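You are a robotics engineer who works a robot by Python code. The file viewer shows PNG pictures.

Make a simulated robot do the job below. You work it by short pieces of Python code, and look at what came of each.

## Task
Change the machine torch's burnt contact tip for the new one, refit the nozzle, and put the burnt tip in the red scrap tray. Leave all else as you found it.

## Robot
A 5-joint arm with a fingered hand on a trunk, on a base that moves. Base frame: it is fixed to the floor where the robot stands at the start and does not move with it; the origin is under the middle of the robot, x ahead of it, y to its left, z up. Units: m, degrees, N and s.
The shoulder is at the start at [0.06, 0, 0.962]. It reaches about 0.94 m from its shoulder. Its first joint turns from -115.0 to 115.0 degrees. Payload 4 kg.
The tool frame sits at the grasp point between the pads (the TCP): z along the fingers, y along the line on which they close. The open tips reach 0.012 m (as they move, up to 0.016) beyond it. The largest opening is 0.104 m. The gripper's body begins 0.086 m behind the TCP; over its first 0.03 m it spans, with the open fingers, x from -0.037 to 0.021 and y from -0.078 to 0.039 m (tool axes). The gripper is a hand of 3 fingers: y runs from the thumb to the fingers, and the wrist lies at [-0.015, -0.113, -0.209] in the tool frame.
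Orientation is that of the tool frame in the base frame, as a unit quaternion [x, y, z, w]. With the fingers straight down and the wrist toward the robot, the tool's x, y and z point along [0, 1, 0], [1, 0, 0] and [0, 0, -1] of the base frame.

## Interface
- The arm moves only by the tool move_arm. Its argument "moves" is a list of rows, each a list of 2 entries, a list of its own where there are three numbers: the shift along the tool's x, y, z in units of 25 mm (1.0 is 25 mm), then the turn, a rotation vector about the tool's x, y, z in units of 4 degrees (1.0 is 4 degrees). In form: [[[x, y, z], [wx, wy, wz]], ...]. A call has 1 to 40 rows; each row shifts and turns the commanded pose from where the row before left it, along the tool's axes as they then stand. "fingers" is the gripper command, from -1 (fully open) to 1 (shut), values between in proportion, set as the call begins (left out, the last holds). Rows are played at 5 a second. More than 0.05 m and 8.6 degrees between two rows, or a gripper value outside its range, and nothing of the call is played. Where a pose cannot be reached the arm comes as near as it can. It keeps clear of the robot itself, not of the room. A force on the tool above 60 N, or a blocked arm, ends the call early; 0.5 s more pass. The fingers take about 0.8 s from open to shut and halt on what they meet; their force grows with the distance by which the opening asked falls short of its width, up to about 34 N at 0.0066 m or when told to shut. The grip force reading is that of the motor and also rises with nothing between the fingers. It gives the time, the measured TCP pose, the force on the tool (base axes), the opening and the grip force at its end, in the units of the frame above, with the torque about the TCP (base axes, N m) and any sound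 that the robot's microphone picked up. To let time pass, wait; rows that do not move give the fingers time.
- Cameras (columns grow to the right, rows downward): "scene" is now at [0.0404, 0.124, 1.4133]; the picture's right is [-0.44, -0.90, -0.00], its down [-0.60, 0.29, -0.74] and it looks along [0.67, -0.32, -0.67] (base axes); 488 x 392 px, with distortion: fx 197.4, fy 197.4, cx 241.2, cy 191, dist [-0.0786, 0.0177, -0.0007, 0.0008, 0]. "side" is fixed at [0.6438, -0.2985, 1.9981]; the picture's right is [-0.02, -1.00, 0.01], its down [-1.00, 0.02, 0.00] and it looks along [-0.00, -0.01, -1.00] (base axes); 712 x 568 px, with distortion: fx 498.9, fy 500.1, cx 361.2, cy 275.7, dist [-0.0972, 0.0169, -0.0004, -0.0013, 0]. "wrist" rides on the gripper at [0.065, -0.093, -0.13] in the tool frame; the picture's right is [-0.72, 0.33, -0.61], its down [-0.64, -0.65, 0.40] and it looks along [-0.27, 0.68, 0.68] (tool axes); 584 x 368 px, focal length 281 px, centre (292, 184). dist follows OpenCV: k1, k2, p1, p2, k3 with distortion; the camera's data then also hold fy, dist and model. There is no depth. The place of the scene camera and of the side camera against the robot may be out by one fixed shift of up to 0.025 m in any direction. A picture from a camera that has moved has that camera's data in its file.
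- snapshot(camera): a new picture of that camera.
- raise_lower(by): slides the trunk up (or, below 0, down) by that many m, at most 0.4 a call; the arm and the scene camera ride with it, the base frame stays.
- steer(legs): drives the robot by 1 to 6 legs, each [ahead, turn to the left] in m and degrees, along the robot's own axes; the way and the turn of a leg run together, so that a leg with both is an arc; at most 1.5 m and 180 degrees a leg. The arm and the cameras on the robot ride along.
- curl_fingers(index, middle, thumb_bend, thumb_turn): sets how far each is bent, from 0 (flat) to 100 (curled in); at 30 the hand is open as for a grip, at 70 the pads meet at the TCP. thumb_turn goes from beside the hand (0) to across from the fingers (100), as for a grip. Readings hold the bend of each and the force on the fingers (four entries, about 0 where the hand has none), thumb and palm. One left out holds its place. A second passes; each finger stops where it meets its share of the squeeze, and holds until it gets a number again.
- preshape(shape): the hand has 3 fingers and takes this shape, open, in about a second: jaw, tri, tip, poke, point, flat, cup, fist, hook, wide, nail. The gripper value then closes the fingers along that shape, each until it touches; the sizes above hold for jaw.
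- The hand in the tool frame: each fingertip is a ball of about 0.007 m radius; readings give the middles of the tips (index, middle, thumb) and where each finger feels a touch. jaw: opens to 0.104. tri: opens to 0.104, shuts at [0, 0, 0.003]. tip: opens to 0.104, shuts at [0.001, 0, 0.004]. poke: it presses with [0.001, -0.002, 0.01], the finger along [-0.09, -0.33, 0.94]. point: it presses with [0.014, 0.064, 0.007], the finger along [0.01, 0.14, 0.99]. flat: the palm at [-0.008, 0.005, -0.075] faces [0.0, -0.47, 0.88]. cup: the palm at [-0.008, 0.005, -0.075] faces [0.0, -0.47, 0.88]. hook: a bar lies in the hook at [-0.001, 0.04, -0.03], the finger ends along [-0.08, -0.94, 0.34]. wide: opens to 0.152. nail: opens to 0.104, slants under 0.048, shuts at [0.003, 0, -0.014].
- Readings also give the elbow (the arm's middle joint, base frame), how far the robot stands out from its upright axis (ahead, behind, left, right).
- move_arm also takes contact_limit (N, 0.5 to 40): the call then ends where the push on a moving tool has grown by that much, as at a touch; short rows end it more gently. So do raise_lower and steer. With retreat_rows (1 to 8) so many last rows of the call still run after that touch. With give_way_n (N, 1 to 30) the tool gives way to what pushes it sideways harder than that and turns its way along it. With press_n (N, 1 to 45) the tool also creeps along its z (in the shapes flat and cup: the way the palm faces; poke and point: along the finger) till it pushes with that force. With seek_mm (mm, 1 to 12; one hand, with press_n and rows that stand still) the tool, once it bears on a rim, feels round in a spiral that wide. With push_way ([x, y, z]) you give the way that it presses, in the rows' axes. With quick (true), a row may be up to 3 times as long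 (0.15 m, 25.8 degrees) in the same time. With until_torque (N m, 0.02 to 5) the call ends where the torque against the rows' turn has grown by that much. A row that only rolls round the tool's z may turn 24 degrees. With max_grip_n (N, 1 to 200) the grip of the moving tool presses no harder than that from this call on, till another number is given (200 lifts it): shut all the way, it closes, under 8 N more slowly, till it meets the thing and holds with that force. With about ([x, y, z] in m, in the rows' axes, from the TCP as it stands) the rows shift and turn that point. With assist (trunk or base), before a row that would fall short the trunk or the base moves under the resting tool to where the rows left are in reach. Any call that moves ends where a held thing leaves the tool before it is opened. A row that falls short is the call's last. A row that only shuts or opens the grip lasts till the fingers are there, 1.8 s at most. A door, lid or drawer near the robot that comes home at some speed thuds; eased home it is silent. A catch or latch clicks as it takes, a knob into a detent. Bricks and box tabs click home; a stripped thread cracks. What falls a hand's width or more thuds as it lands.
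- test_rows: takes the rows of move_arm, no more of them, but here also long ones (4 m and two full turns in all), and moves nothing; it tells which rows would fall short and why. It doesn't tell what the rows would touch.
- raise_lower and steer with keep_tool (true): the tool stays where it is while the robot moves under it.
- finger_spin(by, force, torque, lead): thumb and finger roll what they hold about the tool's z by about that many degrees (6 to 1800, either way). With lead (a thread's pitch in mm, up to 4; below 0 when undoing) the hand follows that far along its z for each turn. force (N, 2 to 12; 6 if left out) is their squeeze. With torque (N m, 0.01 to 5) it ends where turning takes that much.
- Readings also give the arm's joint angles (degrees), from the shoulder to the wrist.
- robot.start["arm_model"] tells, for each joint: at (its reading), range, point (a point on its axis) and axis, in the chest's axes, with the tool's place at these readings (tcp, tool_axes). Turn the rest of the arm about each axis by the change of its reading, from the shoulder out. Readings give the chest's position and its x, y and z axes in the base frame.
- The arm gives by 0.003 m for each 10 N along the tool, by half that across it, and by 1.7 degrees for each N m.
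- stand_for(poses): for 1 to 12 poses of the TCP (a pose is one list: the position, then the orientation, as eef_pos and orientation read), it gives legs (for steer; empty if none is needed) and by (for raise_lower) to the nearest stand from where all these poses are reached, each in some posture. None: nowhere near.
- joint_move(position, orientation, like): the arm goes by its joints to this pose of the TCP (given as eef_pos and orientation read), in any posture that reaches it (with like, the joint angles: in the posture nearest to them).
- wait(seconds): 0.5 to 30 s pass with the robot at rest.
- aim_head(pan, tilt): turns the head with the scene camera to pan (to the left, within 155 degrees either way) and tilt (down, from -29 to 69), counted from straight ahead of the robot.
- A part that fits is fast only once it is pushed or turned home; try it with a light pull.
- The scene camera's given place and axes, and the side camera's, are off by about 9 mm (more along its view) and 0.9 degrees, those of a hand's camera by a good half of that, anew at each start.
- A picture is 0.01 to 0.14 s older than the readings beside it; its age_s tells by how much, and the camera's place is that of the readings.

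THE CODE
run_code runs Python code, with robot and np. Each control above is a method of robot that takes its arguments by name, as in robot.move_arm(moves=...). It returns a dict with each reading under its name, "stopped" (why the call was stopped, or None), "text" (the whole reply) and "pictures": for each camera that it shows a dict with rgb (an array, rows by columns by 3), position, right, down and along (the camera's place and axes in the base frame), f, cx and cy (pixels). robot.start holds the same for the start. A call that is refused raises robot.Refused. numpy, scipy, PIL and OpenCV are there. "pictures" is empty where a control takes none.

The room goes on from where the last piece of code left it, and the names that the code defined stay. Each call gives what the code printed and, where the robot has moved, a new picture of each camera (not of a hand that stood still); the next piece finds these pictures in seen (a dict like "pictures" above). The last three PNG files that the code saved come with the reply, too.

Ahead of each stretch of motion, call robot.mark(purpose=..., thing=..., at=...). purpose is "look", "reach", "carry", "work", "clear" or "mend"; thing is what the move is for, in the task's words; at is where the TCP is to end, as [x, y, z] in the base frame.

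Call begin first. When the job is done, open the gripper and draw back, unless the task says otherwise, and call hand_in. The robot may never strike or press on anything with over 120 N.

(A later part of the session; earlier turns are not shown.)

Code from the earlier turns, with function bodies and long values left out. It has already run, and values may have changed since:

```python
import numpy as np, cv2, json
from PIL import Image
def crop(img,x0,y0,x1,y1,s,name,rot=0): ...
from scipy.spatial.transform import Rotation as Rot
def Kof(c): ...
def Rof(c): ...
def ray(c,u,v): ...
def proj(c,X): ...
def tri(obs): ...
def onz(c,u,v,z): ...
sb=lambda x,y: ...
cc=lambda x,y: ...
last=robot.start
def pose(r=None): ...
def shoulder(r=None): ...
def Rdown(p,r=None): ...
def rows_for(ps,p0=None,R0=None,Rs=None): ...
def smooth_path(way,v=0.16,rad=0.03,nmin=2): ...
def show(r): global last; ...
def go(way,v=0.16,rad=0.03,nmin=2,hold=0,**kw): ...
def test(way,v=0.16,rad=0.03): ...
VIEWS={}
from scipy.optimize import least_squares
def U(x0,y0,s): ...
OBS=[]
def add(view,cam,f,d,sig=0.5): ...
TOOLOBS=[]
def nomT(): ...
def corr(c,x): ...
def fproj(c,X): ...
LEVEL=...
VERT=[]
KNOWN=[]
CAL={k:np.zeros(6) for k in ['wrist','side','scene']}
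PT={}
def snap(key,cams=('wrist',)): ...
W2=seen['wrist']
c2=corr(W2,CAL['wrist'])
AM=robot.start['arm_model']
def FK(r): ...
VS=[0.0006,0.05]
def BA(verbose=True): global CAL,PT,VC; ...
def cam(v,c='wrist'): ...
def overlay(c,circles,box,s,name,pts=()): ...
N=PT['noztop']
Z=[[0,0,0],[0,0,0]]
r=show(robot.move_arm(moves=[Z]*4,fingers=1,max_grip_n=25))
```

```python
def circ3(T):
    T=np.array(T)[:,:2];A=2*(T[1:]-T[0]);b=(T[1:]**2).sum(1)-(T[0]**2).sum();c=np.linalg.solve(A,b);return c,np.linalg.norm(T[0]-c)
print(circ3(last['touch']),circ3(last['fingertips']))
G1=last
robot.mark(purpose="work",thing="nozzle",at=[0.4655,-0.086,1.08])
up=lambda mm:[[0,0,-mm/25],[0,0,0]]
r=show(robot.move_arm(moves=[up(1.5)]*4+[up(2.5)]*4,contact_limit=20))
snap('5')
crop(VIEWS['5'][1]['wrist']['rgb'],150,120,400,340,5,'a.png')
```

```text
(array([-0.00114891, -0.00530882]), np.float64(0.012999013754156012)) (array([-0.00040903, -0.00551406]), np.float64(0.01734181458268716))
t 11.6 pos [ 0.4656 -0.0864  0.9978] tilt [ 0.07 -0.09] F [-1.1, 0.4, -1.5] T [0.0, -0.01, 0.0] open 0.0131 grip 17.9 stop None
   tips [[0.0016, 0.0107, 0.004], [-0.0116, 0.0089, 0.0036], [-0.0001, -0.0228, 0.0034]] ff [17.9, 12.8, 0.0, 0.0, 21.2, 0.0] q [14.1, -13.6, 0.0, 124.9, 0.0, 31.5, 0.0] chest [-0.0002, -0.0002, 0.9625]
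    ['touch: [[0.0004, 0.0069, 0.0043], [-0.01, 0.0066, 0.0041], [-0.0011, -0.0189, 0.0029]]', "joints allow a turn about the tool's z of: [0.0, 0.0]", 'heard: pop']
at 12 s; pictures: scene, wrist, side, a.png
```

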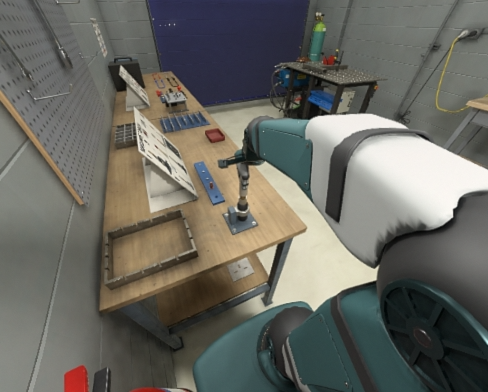

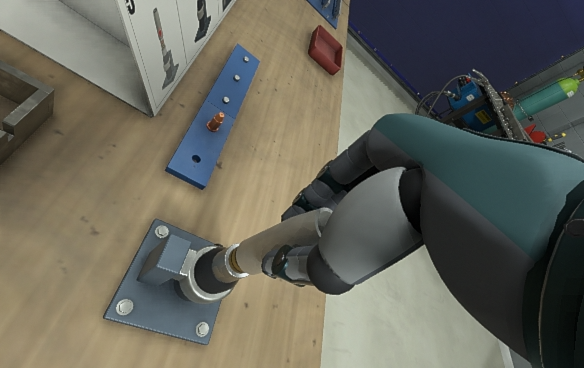

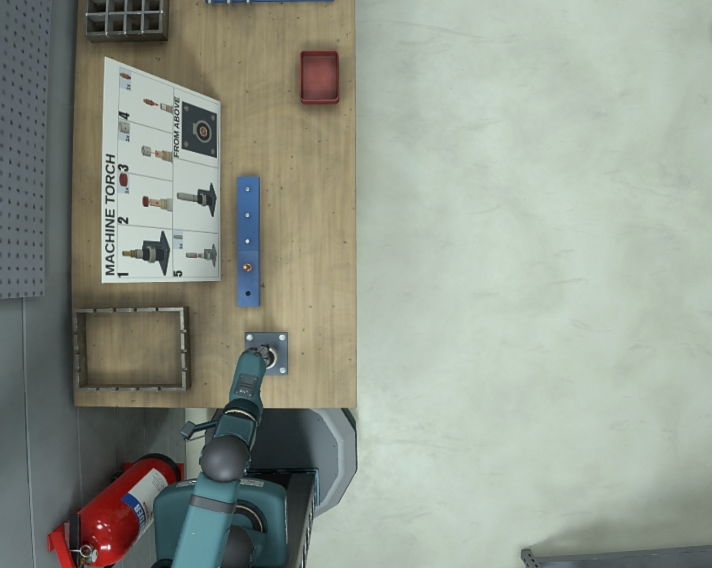

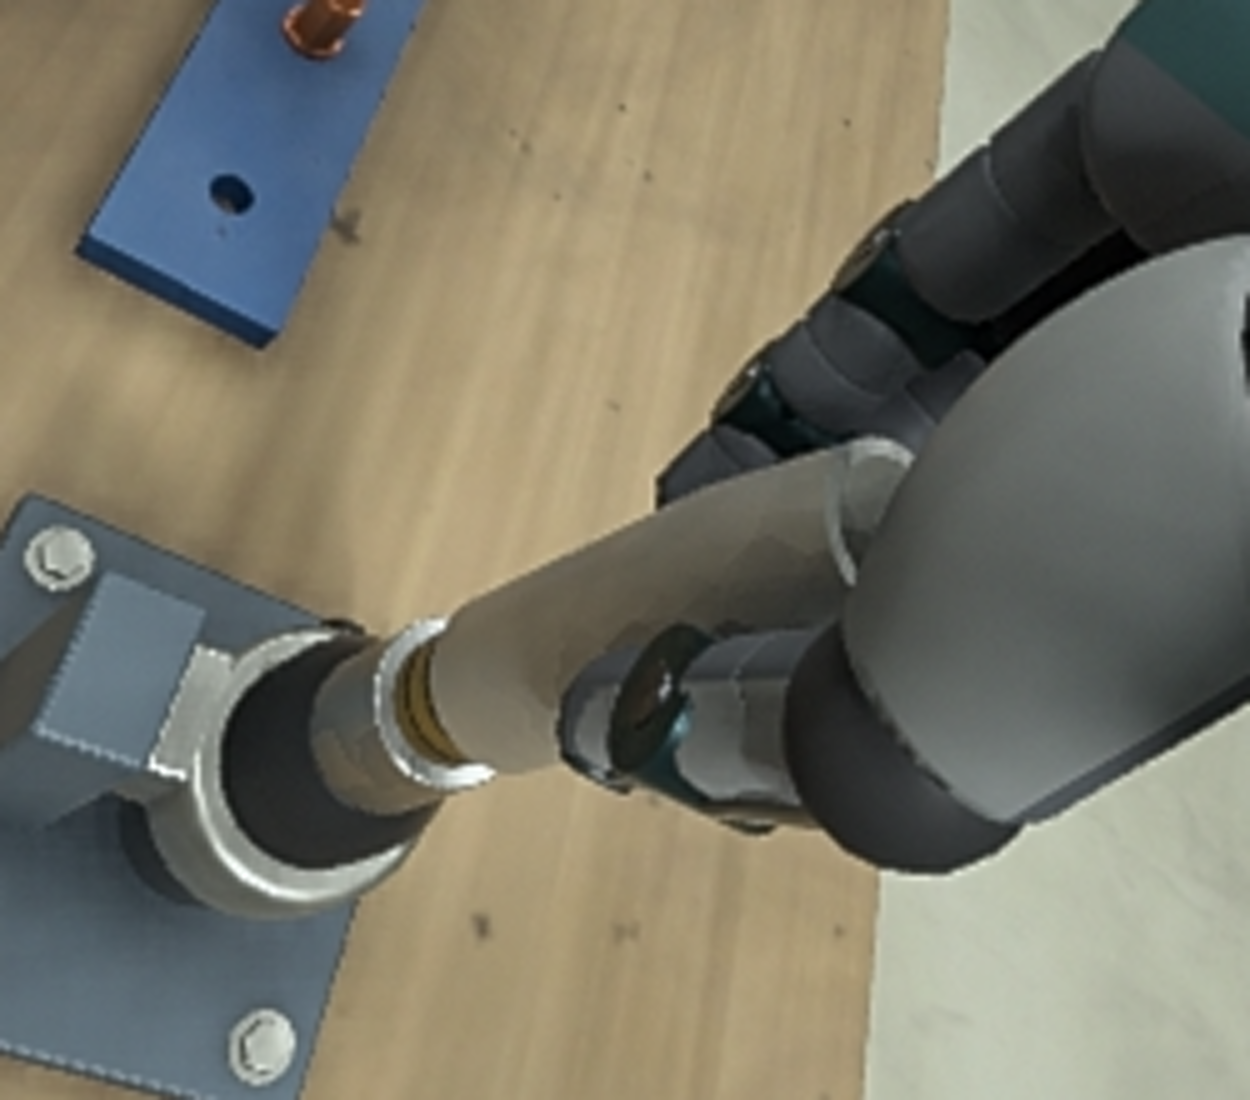

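```python
robot.mark(purpose="carry",thing="nozzle",at=[0.56,-0.17,0.87])
r=show(robot.move_arm(moves=[up(3)]+[up(5)]*15,contact_limit=8))
snap('6')
crop(VIEWS['6'][1]['wrist']['rgb'],60,150,360,368,5,'a.png')
```

```text
t 15.2 pos [ 0.4655 -0.0874  1.0761] tilt [ 0.07 -0.09] F [-0.9, 0.6, -2.3] T [0.01, -0.06, 0.0] open 0.0088 grip 24.9 stop None
   tips [[0.0081, 0.008, 0.0042], [-0.0094, 0.0066, 0.0041], [0.0017, -0.0218, 0.0034]] ff [18.5, 12.4, 0.0, 0.0, 26.2, 0.1] q [14.2, -15.9, 0.0, 114.0, 0.0, 44.6, -0.1] chest [-0.0001, -0.0002, 0.9624]
    ['touch: [[0.0055, 0.0051, 0.0037], [-0.0057, 0.0039, 0.0062], [0.0025, -0.0202, 0.0031]]', "joints allow a turn about the tool's z of: [0.0, 0.0]"]
at 15 s; pictures: scene, wrist, side, a.png
```

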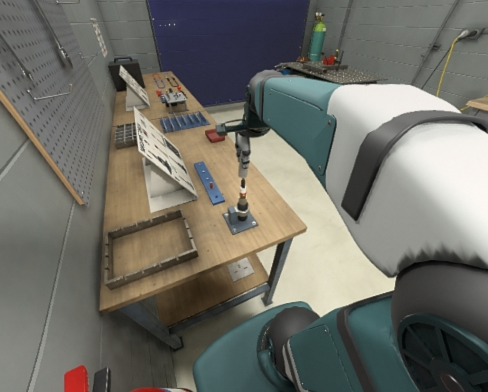

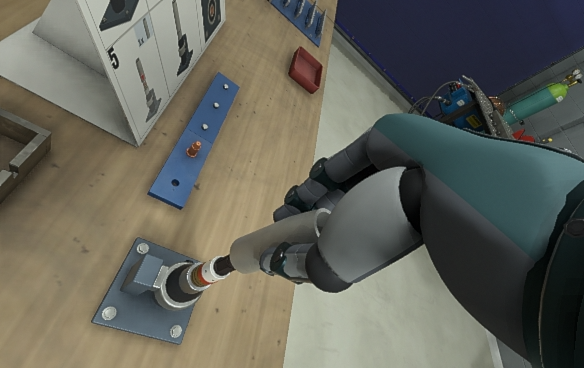

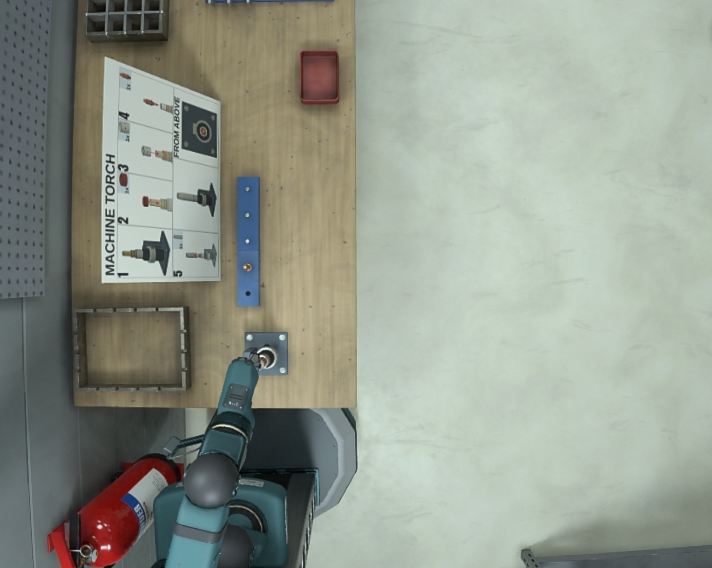

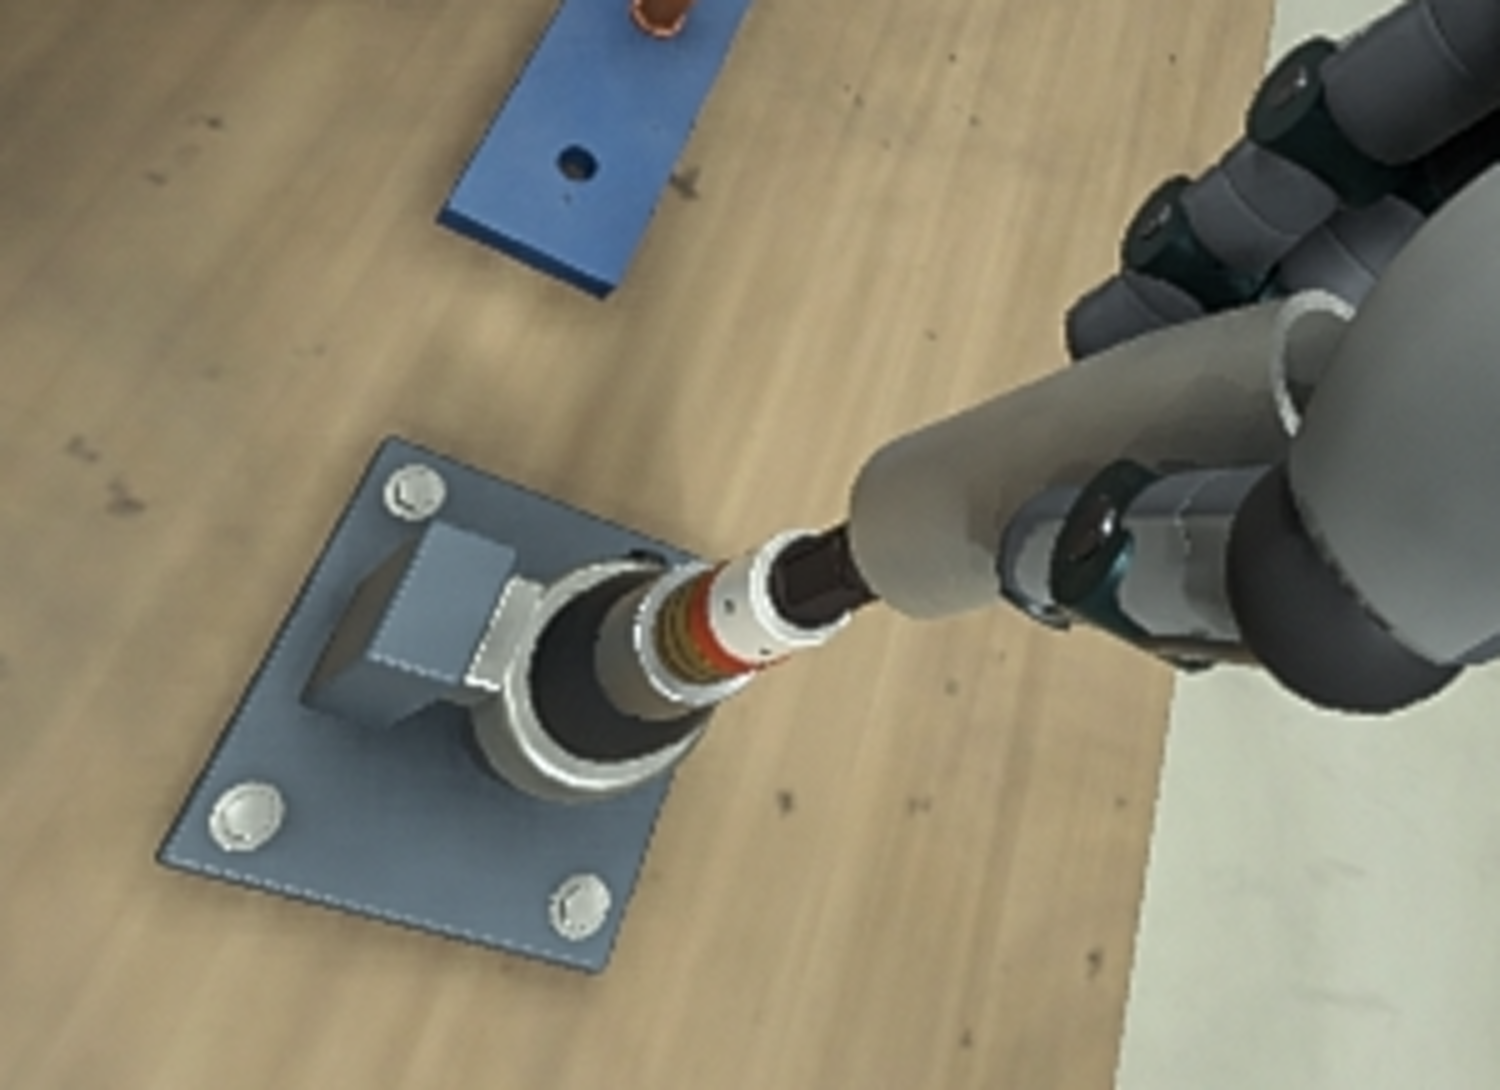

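```python
def gray(im): return cv2.cvtColor(im,cv2.COLOR_RGB2GRAY).astype(np.float32)
def ortho(c,X,half,n):
    g=np.linspace(-half,half,n);gx,gy=np.meshgrid(g,g)
    uv=fproj(c,np.stack([X[0]+gx,X[1]+gy,X[2]+0*gx],-1)).astype(np.float32)
    ok=(uv[...,0].min()>0)&(uv[...,0].max()<c['rgb'].shape[1]-1)&(uv[...,1].min()>0)&(uv[...,1].max()<c['rgb'].shape[0]-1)
    return cv2.remap(c['rgb'],uv[...,0],uv[...,1],cv2.INTER_CUBIC).astype(np.float32),ok
def track(view,names,ref='2',half=0.008,search=0.006,thr=0.85):
    global OBS
    c=cam(view);cr=cam(ref);res=0.00025;got={}
    for n in names:
        ob=[o for o in OBS if o[0]==ref and o[1]=='wrist' and o[2]==n]
        if not ob: continue
        X=onz(cr,ob[0][3],ob[0][4],PT[n][2])
        a=int(half/res);b=int((half+search)/res)
        T,ok1=ortho(cr,X,a*res,2*a+1);I,ok2=ortho(c,X,b*res,2*b+1)
        if not(ok1 and ok2): continue
        m=cv2.matchTemplate(I,T,cv2.TM_CCOEFF_NORMED);j,i=np.unravel_index(m.argmax(),m.shape)
        if m.max()<thr or min(i,j)==0 or max(i,j)==m.shape[0]-1: continue
        sub=lambda l,c_,r:0.5*(l-r)/(l-2*c_+r)
        d=np.array([i+sub(*m[j,i-1:i+2])-(b-a),j+sub(*m[j-1:j+2,i])-(b-a),0])*res
        uv=fproj(c,X+d);got[n]=(round(float(m.max()),2),(d[:2]*1000).round(1).tolist())
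        OBS=[o for o in OBS if not(o[0]==view and o[1]=='wrist' and o[2]==n)]
        OBS.append((view,'wrist',n,uv[0],uv[1],0.5))
    print(view,got)
LM=['boltNL','boltNR','boltSL','boltSR','hole','peg1','peg2','peg3','plateNL','plateSL','plateSR','rackNL','rackNR','rackSL','rackSR','postNL','postNR','postSL']
for v in '3456': track(v,LM)
add('4','wrist',U(150,120,5),dict(oldtop=(860,514)))
pg=np.mean([[0.4655,-0.0855],[0.4655,-0.0861],FK(G1)[0][:2]],0);Rg=pose(G1)[1]
AX=pg+(Rg@[-0.00115,-0.0053,0])[:2];print('felt axis',AX,FK(G1)[0])
KNOWN[:]=[('noztop',(1,0,0),AX[0],0.0006),('noztop',(0,1,0),AX[1],0.0006)]
BA()
```

```text
3 {'boltNL': (0.94, [0.9, -0.3]), 'boltSL': (0.97, [0.8, -0.3]), 'boltSR': (0.95, [0.7, -0.4]), 'hole': (0.98, [1.4, -0.6]), 'peg1': (0.98, [1.9, -0.5]), 'peg2': (0.93, [1.3, -0.8]), 'peg3': (0.97, [1.8, -1.0]), 'plateNL': (0.97, [1.0, -0.4]), 'plateSL': (0.97, [0.8, -0.3]), 'plateSR': (0.97, [0.7, -0.5]), 'rackNL': (0.99, [2.4, -0.8]), 'rackNR': (0.98, [2.2, -0.8]), 'rackSL': (0.96, [0.4, -0.4]), 'rackSR': (0.94, [0.9, -0.3]), 'postNL': (0.86, [-3.6, 1.5]), 'postNR': (0.88, [0.2, -0.3]), 'postSL': (0.98, [0.9, -0.2])}
4 {'boltNL': (0.94, [-0.0, -1.2]), 'boltSL': (0.96, [0.2, -1.3]), 'boltSR': (0.94, [0.2, -1.1]), 'hole': (0.99, [-0.2, -1.3]), 'peg1': (0.98, [-0.9, -1.2]), 'peg2': (0.92, [-1.6, -1.2]), 'peg3': (0.97, [-1.9, -1.5]), 'plateNL': (0.96, [0.0, -1.3]), 'plateSL': (0.97, [0.3, -1.3]), 'plateSR': (0.98, [0.2, -1.1]), 'rackNL': (0.99, [-0.9, -1.6]), 'rackNR': (0.99, [-1.3, -1.3]), 'rackSL': (0.96, [-0.9, -1.3]), 'rackSR': (0.95, [-0.5, -1.0]), 'postNL': (0.86, [-4.6, 0.9]), 'postNR': (0.88, [-0.6, -0.9]), 'postSL': (0.99, [0.2, -1.1])}
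5 {'boltNL': (0.94, [1.5, 0.4]), 'boltSL': (0.97, [1.3, 0.5]), 'boltSR': (0.94, [1.4, 0.3]), 'hole': (0.99, [1.9, 0.3]), 'peg1': (0.97, [2.1, 0.2]), 'peg2': (0.95, [2.4, 0.7]), 'peg3': (0.95, [2.7, 0.1]), 'plateNL': (0.98, [1.4, 0.4]), 'plateSL': (0.96, [1.4, 0.6]), 'plateSR': (0.97, [1.4, 0.1]), 'rackNL': (0.98, [3.5, 0.5]), 'rackNR': (0.99, [3.1, 0.3]), 'rackSL': (0.98, [1.1, 0.6]), 'rackSR': (0.97, [1.5, 0.5]), 'postNL': (0.9, [-1.8, 1.7]), 'postNR': (0.93, [1.0, 0.4]), 'postSL': (0.99, [1.3, 0.5])}
6 {'boltNL': (0.95, [1.1, 0.8]), 'boltSL': (0.96, [1.1, 0.8]), 'boltSR': (0.95, [1.0, 0.9]), 'hole': (0.99, [1.2, 0.6]), 'peg1': (0.97, [1.3, 0.4]), 'peg2': (0.96, [1.1, 0.4]), 'peg3': (0.97, [1.2, 0.0]), 'plateNL': (0.97, [1.3, 0.6]), 'plateSL': (0.97, [1.2, 0.9]), 'plateSR': (0.98, [0.9, 0.9]), 'rackNL': (0.99, [1.6, 0.4]), 'rackNR': (0.99, [1.4, -0.0]), 'rackSL': (0.98, [1.3, 0.7]), 'rackSR': (0.99, [1.4, 0.6]), 'postNL': (0.93, [2.5, -0.0]), 'postNR': (0.97, [1.2, 0.7]), 'postSL': (0.98, [1.0, 0.6])}
felt axis [ 0.46011397 -0.08578013] [ 0.46560371 -0.08625617  0.98222567]
cost 82.93583932921536 n 249
wrist [ -1.8   3.  -10. ] [-0.42 -0.06 -0.15] sd [0.8 1.  1.3]
side [-16.6   5.3  17.9] [0.06 0.13 0.08] sd [5.7 6.1 5.8]
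scene [-2.  13.3 25.1] [-0.71  0.29 -0.51] sd [5.  4.9 5.6]
boltNL [ 0.4994 -0.0388  0.83  ] [1.  0.8 2. ]
boltNR [ 0.4978 -0.1149  0.83  ] [1.1 1.  2. ]
boltSL [ 0.4233 -0.0375  0.83  ] [0.9 0.8 2. ]
boltSR [ 0.4219 -0.1133  0.83  ] [0.9 0.9 2. ]
hole [ 0.6013 -0.0385  0.8312] [1.3 1.  1.9]
newtop [ 0.6605 -0.0395  0.8627] [1.8 1.2 2.1]
noztop [ 0.4606 -0.0857  1.0145] [0.6 0.5 1.3]
oldtop [ 0.4608 -0.0856  1.0116] [0.6 0.6 1.2]
peg1 [ 0.721  -0.0406  0.8362] [2.  1.5 2. ]
peg2 [ 0.7805 -0.0418  0.8361] [2.4 1.7 2. ]
peg3 [ 0.84   -0.0425  0.8361] [2.7 1.9 2. ]
plateNL [ 0.5105 -0.0283  0.8273] [1.1 0.9 2.1]
plateNR [ 0.5092 -0.1264  0.8272] [1.2 1.  2.1]
plateSL [ 0.4128 -0.0261  0.8273] [0.9 0.9 2.1]
plateSR [ 0.4106 -0.1244  0.8272] [0.9 1.  2. ]
postNL [ 0.4738 -0.0369  0.89  ] [0.9 0.8 1.8]
postNR [ 0.4761 -0.0559  0.8904] [0.9 0.7 1.8]
postSL [ 0.4481 -0.0375  0.8904] [0.8 0.7 1.8]
postSR [ 0.4477 -0.0549  0.8904] [0.8 0.8 1.8]
rackNL [ 0.8696 -0.019   0.8312] [3.  2.1 1.9]
rackNR [ 0.8689 -0.0682  0.8312] [2.9 2.1 1.9]
rackSL [ 0.5713 -0.0132  0.8311] [1.2 1.  1.9]
rackSR [ 0.5711 -0.0624  0.8311] [1.2 1.  1.9]
  res 2 wrist postNL [-1.5  1.7]
  res 1 wrist postNL [-0.9  1.8]
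  res 3 wrist postNL [ 2.2 -1.7]
  res 4 wrist postNL [ 2.5 -1.8]
  res 6 wrist postNL [-2.7  2.6]
  res 1 tool [ 0.0003 -0.0363  0.0032] [ 1.4 -0.6]
at 15 s; pictures: none, as the robot has not moved
```

```python
OBS=[o for o in OBS if not(o[2] in('postNL','postNR') and o[0] in '3456')]
LM=[n for n in LM if n not in('postNL','postNR')]
BA(['noztop','oldtop','hole','newtop','plateSL'])
def toolcam(rgb=None):
    tn,Rn,_=nomT();c=corr(dict(position=tn,right=Rn[:,0],down=Rn[:,1],along=Rn[:,2],f=280.6,cx=292.,cy=184.),CAL['wrist']);c['rgb']=rgb;return c
def vpose(v):
    c=cam(v);t=toolcam();R=Rof(c)@Rof(t).T;return c['position']-R@t['position'],R
def ring(ctr,ax,rad,n=48):
    ax=np.array(ax,float)/np.linalg.norm(ax);a=np.cross(ax,[1,0,0]);a/=np.linalg.norm(a);b=np.cross(ax,a);t=np.linspace(0,2*np.pi,n)
    return np.array(ctr)+rad*(np.outer(np.cos(t),a)+np.outer(np.sin(t),b))
def draw(c,curves,box,s,name,gamma=1):
    x0,y0,x1,y1=box
    im=cv2.resize(c['rgb'][y0:y1,x0:x1],None,fx=s,fy=s,interpolation=cv2.INTER_CUBIC)
    if gamma!=1: im=(255*(im/255.)**gamma).astype(np.uint8)
    for X in curves:
        uv=(fproj(c,X)-(x0,y0)+.5)*s-.5
        cv2.polylines(im,[np.round(uv*16).astype(np.int32)],False,(0,255,0),1,cv2.LINE_AA,4)
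    if name: Image.fromarray(im).save(name)
    return im
N=PT['noztop']
for v in '3456': print(v,vpose(v)[0].round(4),VIEWS[v][0]['eef_pos'])
NZ=[(0,0.0109),(0.02,0.013),(0.05,0.013),(0.077,0.013)]
a=draw(cam('3'),[ring(N-[0,0,h],[0,0,1],r_) for h,r_ in NZ],(210,190,350,300),8,'a.png')
p4,R4=vpose('4');Nt=R4.T@(N-p4);print('nozzle top in tool',Nt)
draw(toolcam(VIEWS['6'][1]['wrist']['rgb']),[ring(Nt+[0,0,h],[0,0,1],r_) for h,r_ in NZ],(210,190,350,300),8,'b.png')
```

```text
cost 26.87084321465012 n 233
wrist [-1.8  3.1 -9.9] [-0.4  -0.06 -0.13] sd [0.8 1.  1.3]
side [-17.1   6.   17.3] [0.1  0.15 0.1 ] sd [5.8 6.1 5.8]
scene [-2.1 13.1 24.9] [-0.72  0.3  -0.52] sd [5.  4.8 5.6]
hole [ 0.6014 -0.0385  0.8312] [1.3 1.  1.9]
newtop [ 0.6606 -0.0396  0.8628] [1.8 1.2 2.1]
noztop [ 0.4606 -0.0856  1.0147] [0.6 0.5 1.3]
oldtop [ 0.4608 -0.0856  1.0116] [0.6 0.6 1.2]
plateSL [ 0.4129 -0.0262  0.8273] [0.9 0.9 2.1]
  res 1 tool [ 0.0003 -0.0363  0.0032] [ 1.4 -0.6]
3 [ 0.4657 -0.0867  0.9817] [0.4655, -0.0855, 0.9816]
4 [ 0.4657 -0.0861  0.9815] [0.4655, -0.0861, 0.9825]
5 [ 0.4659 -0.0864  0.9983] [0.4656, -0.0864, 0.9978]
6 [ 0.4649 -0.0872  1.0764] [0.4655, -0.0874, 1.0761]
nozzle top in tool [-0.00083662 -0.00505764 -0.03328066]
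at 15 s; pictures: a.png, b.png
```

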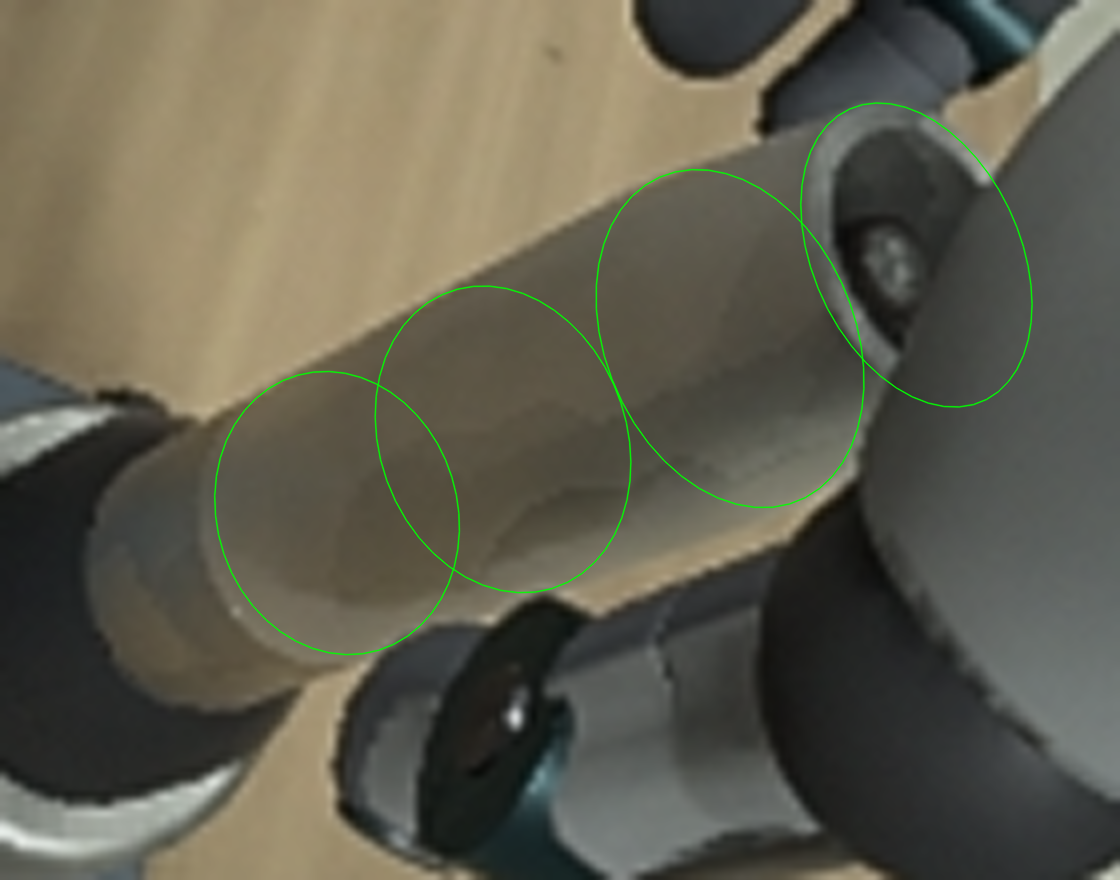

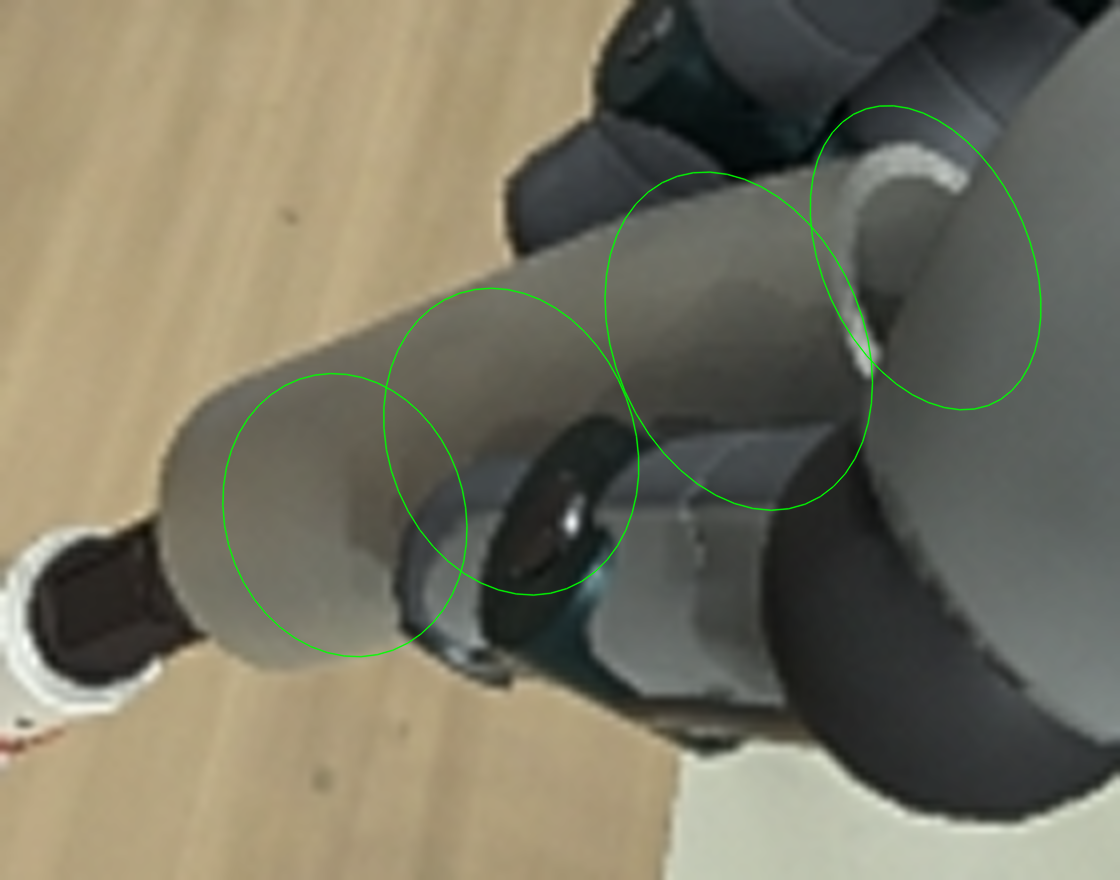

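```python
def sil_dist(c,ctr,ax,prof,uv):
    # signed pixel distance of points to the outline (convex hull) of a body of revolution
    pts=np.vstack([fproj(c,ring(ctr+ax*h,ax,r_,90)) for h,r_ in prof]).astype(np.float32)
    hull=cv2.convexHull(pts*100)
    return np.array([cv2.pointPolygonTest(hull,(float(u*100),float(v*100)),True)/100 for u,v in uv])
def ring_dist(c,ctr,ax,r_,uv):
    pts=(fproj(c,ring(ctr,ax,r_,90))*100).astype(np.float32)
    return np.array([cv2.pointPolygonTest(pts,(float(u*100),float(v*100)),True)/100 for u,v in uv])
NZ=[(0,0.0109),(0.02,0.013),(0.080,0.013)]
def fit_noz(sil,top,ctr,zc=0.004,z0=-0.032):
    c=toolcam()
    def res(x):
        ax=np.array([x[3],x[4],1]);ax/=np.linalg.norm(ax);T=x[:3]
        g=T+ax*(zc-T[2])/ax[2]
        return np.r_[sil_dist(c,T,ax,NZ,sil)/0.4,ring_dist(c,T,ax,NZ[0][1],top)/0.4 if len(top) else [],(g[:2]-ctr)/0.001,(T[2]-z0)/0.004]
    s=least_squares(res,[ctr[0],ctr[1],z0,0,0],diff_step=None,x_scale=[.001]*3+[.02]*2,jac=lambda x:np.array([(res(x+d)-res(x-d))/(2*np.abs(d).sum()) for d in np.diag([1e-4]*3+[2e-3]*2)]).T)
    x=s.x;ax=np.array([x[3],x[4],1]);ax/=np.linalg.norm(ax)
    print('top',x[:3].round(4),'lean deg',np.degrees(x[3:]).round(1),'bottom',(x[:3]+ax*.08).round(4),'cost',round(s.cost,1),'sd',np.sqrt(np.diag(np.linalg.inv(s.jac.T@s.jac))).round(4))
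    return x[:3],ax
f=U(210,190,8)
sil=[f(*p_) for p_ in [(160,490),(178,430),(230,383),(330,342),(450,291),(165,570),(205,635),(275,670),(340,662),(740,178),(640,214)]]
top=[f(*p_) for p_ in [(840,240),(858,172),(905,143),(958,167),(848,320),(866,368)]]
print(circ3(last['touch']),circ3(last['fingertips']))
Tn,axn=fit_noz(sil,top,np.array([0.001,-0.006]))
draw(toolcam(VIEWS['6'][1]['wrist']['rgb']),[ring(Tn+axn*h,axn,r_) for h,r_ in NZ],(210,190,350,300),8,'b.png')
```

```text
(array([ 0.00115493, -0.00721264]), np.float64(0.01305682810734582)) (array([ 0.00040884, -0.00593545]), np.float64(0.015917000285387145))
top [-0.0032 -0.0069 -0.0332] lean deg [ 5.  -1.2] bottom [ 0.0038 -0.0085  0.0465] cost 9.1 sd [0.0005 0.0008 0.0009 0.0039 0.0063]
at 15 s; pictures: b.png
```

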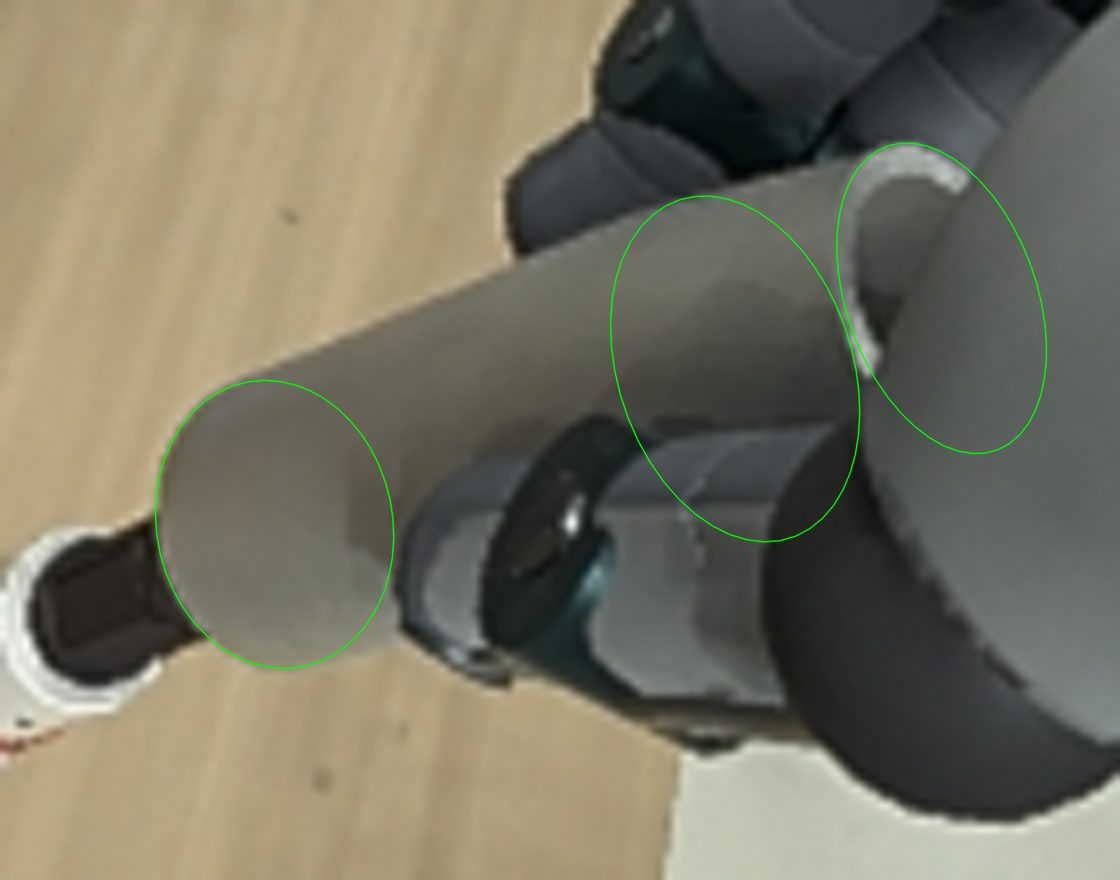

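```python
ROLL=np.array([0,0.6018,0.7986]);WR=np.array([-0.0151,-0.1135,-0.2093])
def align(a,b):
    a=np.array(a,float)/np.linalg.norm(a);b=np.array(b,float)/np.linalg.norm(b);v=np.cross(a,b);s=np.linalg.norm(v)
    return np.eye(3) if s<1e-9 else Rot.from_rotvec(v/s*np.arctan2(s,a@b)).as_matrix()
def Rfor(p,a=(0,0,1)):
    # reachable orientation at TCP p for which tool-frame direction a points straight down
    R=Rdown(p)@align(a,[0,0,1]);s=shoulder()
    for _ in range(30):
        w=np.array(p)+R@WR-s;u=R@ROLL
        e=np.arctan2(w[1],w[0])-np.arctan2(u[1],u[0]);e=(e+np.pi)%(2*np.pi)-np.pi
        R=Rot.from_rotvec([0,0,0.7*e]).as_matrix()@R
    return R
def tcp_for(X,pt,a=(0,0,1)):
    p=np.array(X,float)
    for _ in range(10): p=np.array(X)-Rfor(p,a)@np.array(pt)
    return p
TOP=[1.015]
def clearance(p,R):
    sp=[('cam',[0.068,-0.098,-0.135],0.027),('brk',[0.04,-0.10,-0.16],0.02),('wrist',WR,0.045),('flange',WR+ROLL*0.05,0.045),('hand',WR+ROLL*0.10,0.036),('thumb',[0,-0.05,-0.07],0.025)]
    out=[]
    for n,q,r_ in sp:
        X=p+R@np.array(q);d=np.linalg.norm(X-[0.4606,-0.0856,min(X[2],TOP[0])])-r_-0.013;out.append((round(float(d),3),n))
    return min(out)
def est(r=None):
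    r=r or last
    p,R=pose(r);pf,Rf=FK(r)
    return (p+pf)/2,Rot.from_matrix(np.array([R,Rf])).mean().as_matrix()
def plan(way,a=(0,0,1),v=0.16,rad=0.03,nmin=2,start=None,afrac=1.0):
    p0,R0=start or est()
    ps=smooth_path([p0]+list(way),v,rad,nmin);a0=R0.T@[0,0,-1.];a=np.array(a,float)
    L=np.cumsum(np.linalg.norm(np.diff(np.vstack([p0,ps]),axis=0),axis=1));L=np.minimum(1,L/max(L[-1],1e-9)/afrac)
    Rs=[Rfor(q,a0+(a-a0)*t) for q,t in zip(ps,L)]
    return rows_for(ps,p0,R0,Rs),min(clearance(q,R) for q,R in zip(ps,Rs))
def go(way,a=(0,0,1),v=0.16,rad=0.03,nmin=2,hold=0,start=None,afrac=1.0,**kw):
    rows,cl=plan(way,a,v,rad,nmin,start,afrac);print('rows',len(rows),'clearance',cl)
    assert cl[0]>0.005
    return show(robot.move_arm(moves=rows+[Z]*hold,**kw))
def snap(key,cams=('wrist',)):
    VIEWS[key]=(last,{c:robot.snapshot(camera=c)['pictures'][c] for c in cams});return VIEWS[key][1]
PARK=np.array([0.68,-0.15,0.82])
pt=tcp_for(PARK+[0,0,0.018],Tn+axn*.08,axn);print(pt)
way=[[0.60,-0.125,1.075],[pt[0],pt[1],0.97],pt]
rows,cl=plan(way,axn,rad=0.06);print(cl,robot.test_rows(moves=rows)['text'])
robot.mark(purpose="carry",thing="nozzle",at=[float(pt[0]),float(pt[1]),0.867])
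r=go(way,axn,rad=0.06,max_grip_n=12)
snap('7');crop(VIEWS['7'][1]['wrist']['rgb'],210,190,350,300,8,'a.png')
```

```text
[ 0.68752725 -0.15075429  0.8848121 ]
(0.084, 'wrist') every row is in reach
fingertips at the last pose, as now bent (base frame): [[0.696, -0.143, 0.879], [0.693, -0.16, 0.88], [0.665, -0.145, 0.88]]
rows 13 clearance (0.084, 'wrist')
t 18.3 pos [ 0.6875 -0.1494  0.8833] tilt [ 0.22 -4.81] F [-0.6, 0.4, -0.8] T [-0.01, 0.0, 0.02] open 0.0091 grip 12.0 stop None
   tips [[0.0069, 0.009, 0.0046], [-0.011, 0.0076, 0.0042], [0.0003, -0.0223, 0.0037]] ff [8.9, 5.9, 0.0, 0.0, 13.9, 0.0] q [14.3, 30.1, 0.0, 90.1, 0.0, 21.4, -7.5] chest [-0.0001, -0.0003, 0.9624]
    ['touch: [[0.0043, 0.0052, 0.005], [-0.0084, 0.005, 0.0041], [0.0, -0.0188, 0.0028]]', "joints allow a turn about the tool's z of: [0.0, 0.0]"]
at 18 s; pictures: scene, wrist, side, a.png
```

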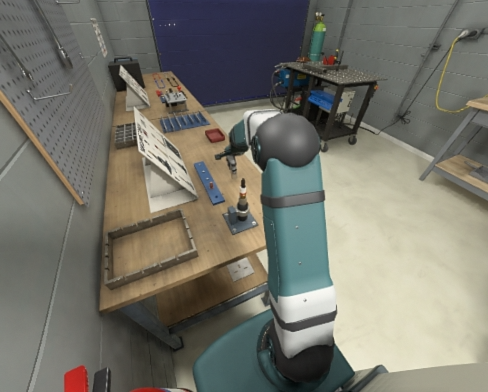

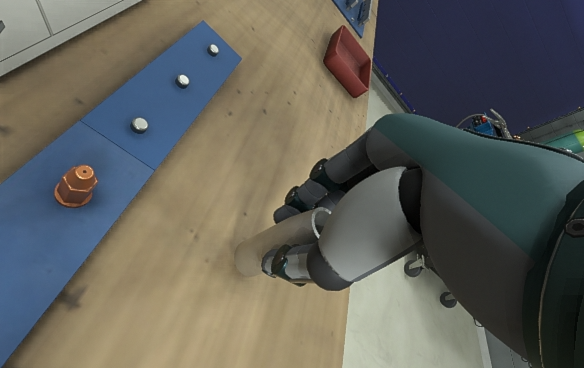

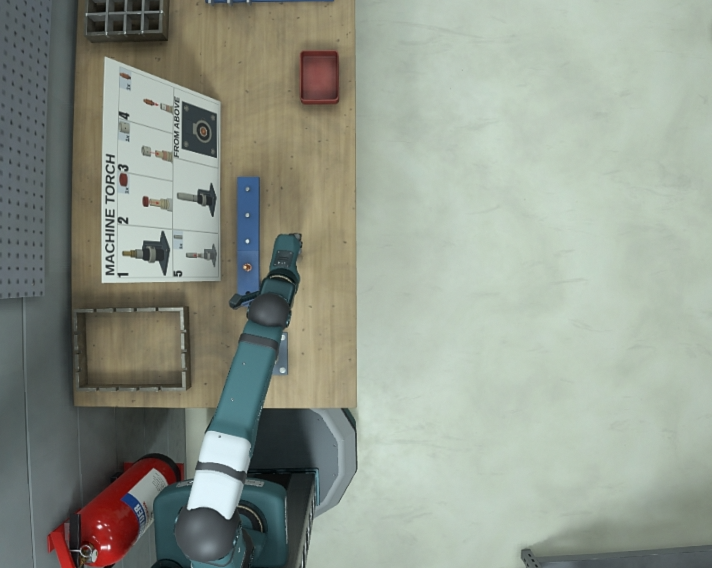

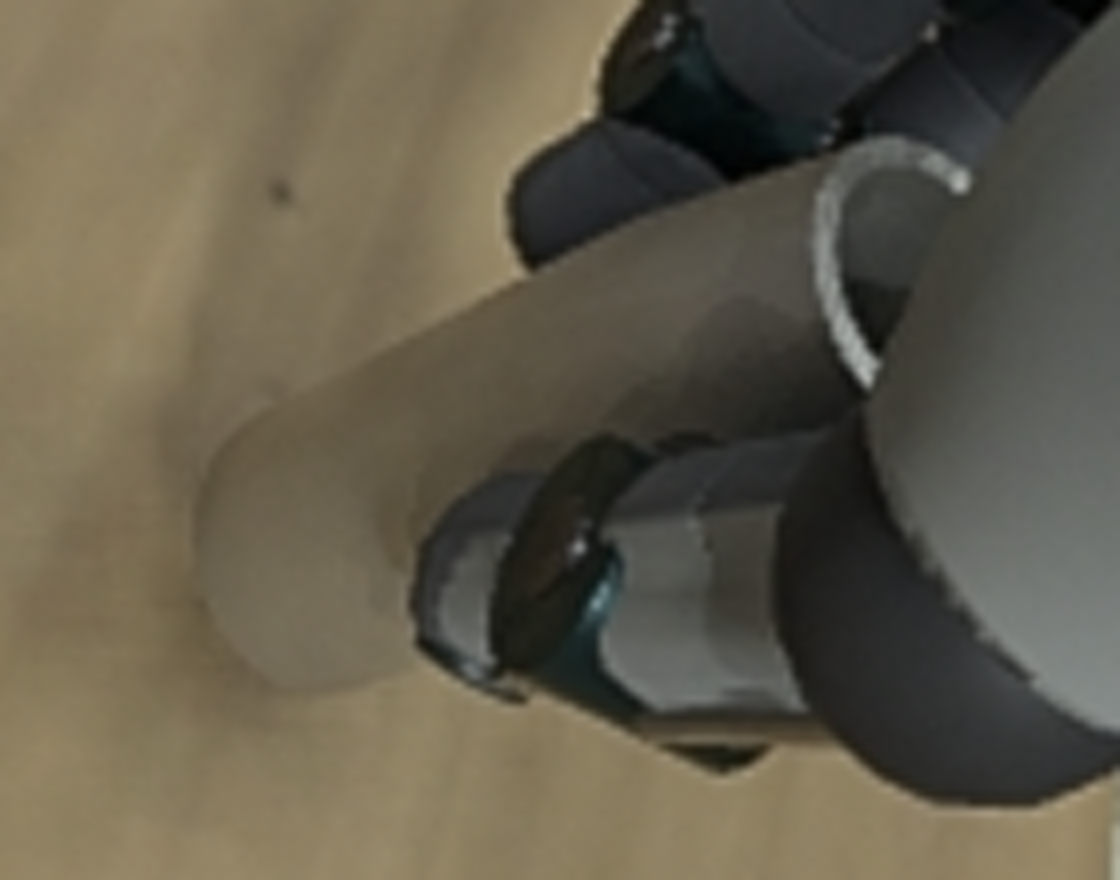

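```python
f=U(210,190,8)
sil=[f(*p_) for p_ in [(197,530),(212,462),(262,412),(380,352),(480,297),(205,600),(245,665),(300,695),(380,682),(760,175),(660,208)]]
top=[f(*p_) for p_ in [(812,240),(832,168),(885,136),(950,155),(828,330),(862,388)]]
print(circ3(last['touch']),circ3(last['fingertips']))
Tn,axn=fit_noz(sil,top,np.array([-0.0012,-0.0063]))
track('7',['peg1','peg2','peg3','rackNL','rackNR'],thr=0.8)
crop(VIEWS['7'][1]['wrist']['rgb'],40,150,115,220,14,'a.png')
```

```text
(array([-0.00187395, -0.00607904]), np.float64(0.012858245254621795)) (array([-0.00095586, -0.00568934]), np.float64(0.016658068487458013))
top [-0.0014 -0.0081 -0.0342] lean deg [ 0.4 -0.3] bottom [-0.0008 -0.0085  0.0458] cost 8.4 sd [0.0004 0.0008 0.0009 0.0035 0.0059]
7 {'peg1': (0.94, [1.2, -1.8]), 'peg2': (0.94, [1.2, -1.6]), 'peg3': (0.95, [2.1, -2.0]), 'rackNL': (0.94, [1.8, -1.8]), 'rackNR': (0.95, [1.7, -2.1])}
at 18 s; pictures: a.png
```

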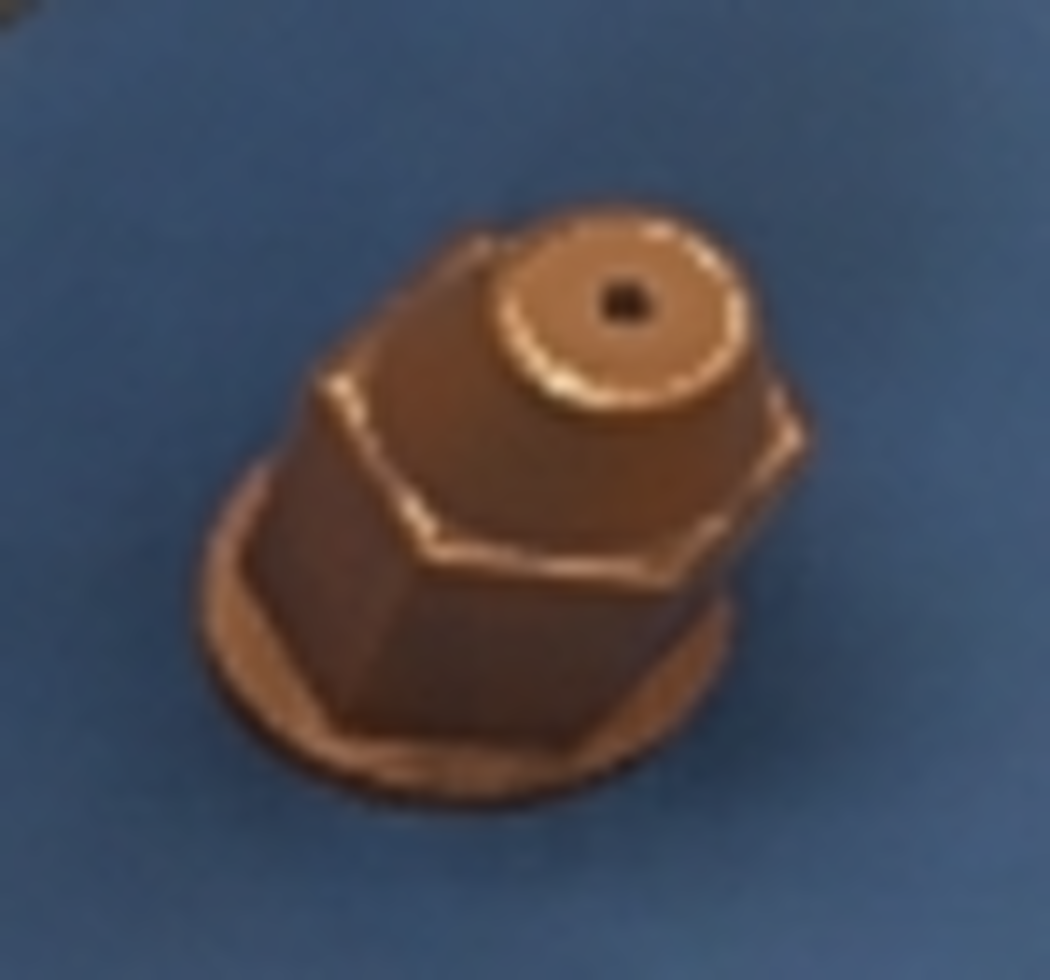

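```python
add('7','wrist',U(40,150,14),dict(newtop=(625,303)),0.3)
p0,_=est()
robot.mark(purpose="carry",thing="nozzle",at=[0.6875,-0.15,0.866])
r=go([[0.6875,-0.15,0.858]],axn,v=0.015,afrac=0.45,contact_limit=3)
snap('8');crop(VIEWS['8'][1]['wrist']['rgb'],210,190,350,300,8,'a.png')
```

```text
rows 10 clearance (0.075, 'wrist')
t 20.4 pos [ 0.6864 -0.1499  0.8688] tilt [ 0.15 -0.75] F [-0.6, -0.8, -0.8] T [0.0, -0.01, 0.02] open 0.0095 grip 11.9 stop stopped in row 8: the force on the tool changed by as much as was asked; the commanded pose now lies on the row's line, as far along as the tool got
   tips [[0.0067, 0.0078, 0.005], [-0.011, 0.0076, 0.0042], [0.0001, -0.0231, 0.0031]] ff [9.1, 6.1, 0.0, 0.0, 14.4, 0.0] q [14.7, 31.4, 0.0, 90.4, 0.0, 20.9, -1.1] chest [-0.0001, -0.0003, 0.9624]
    ['touch: [[0.0057, 0.0052, 0.0052], [-0.0088, 0.0041, 0.0049], [-0.0002, -0.0193, 0.0038]]', "joints allow a turn about the tool's z of: [0.0, 0.0]", "stopped in row 8: the force on the tool changed by as much as was asked; the commanded pose now lies on the row's line, as far along as the tool got"]
at 20 s; pictures: scene, wrist, side, a.png
```

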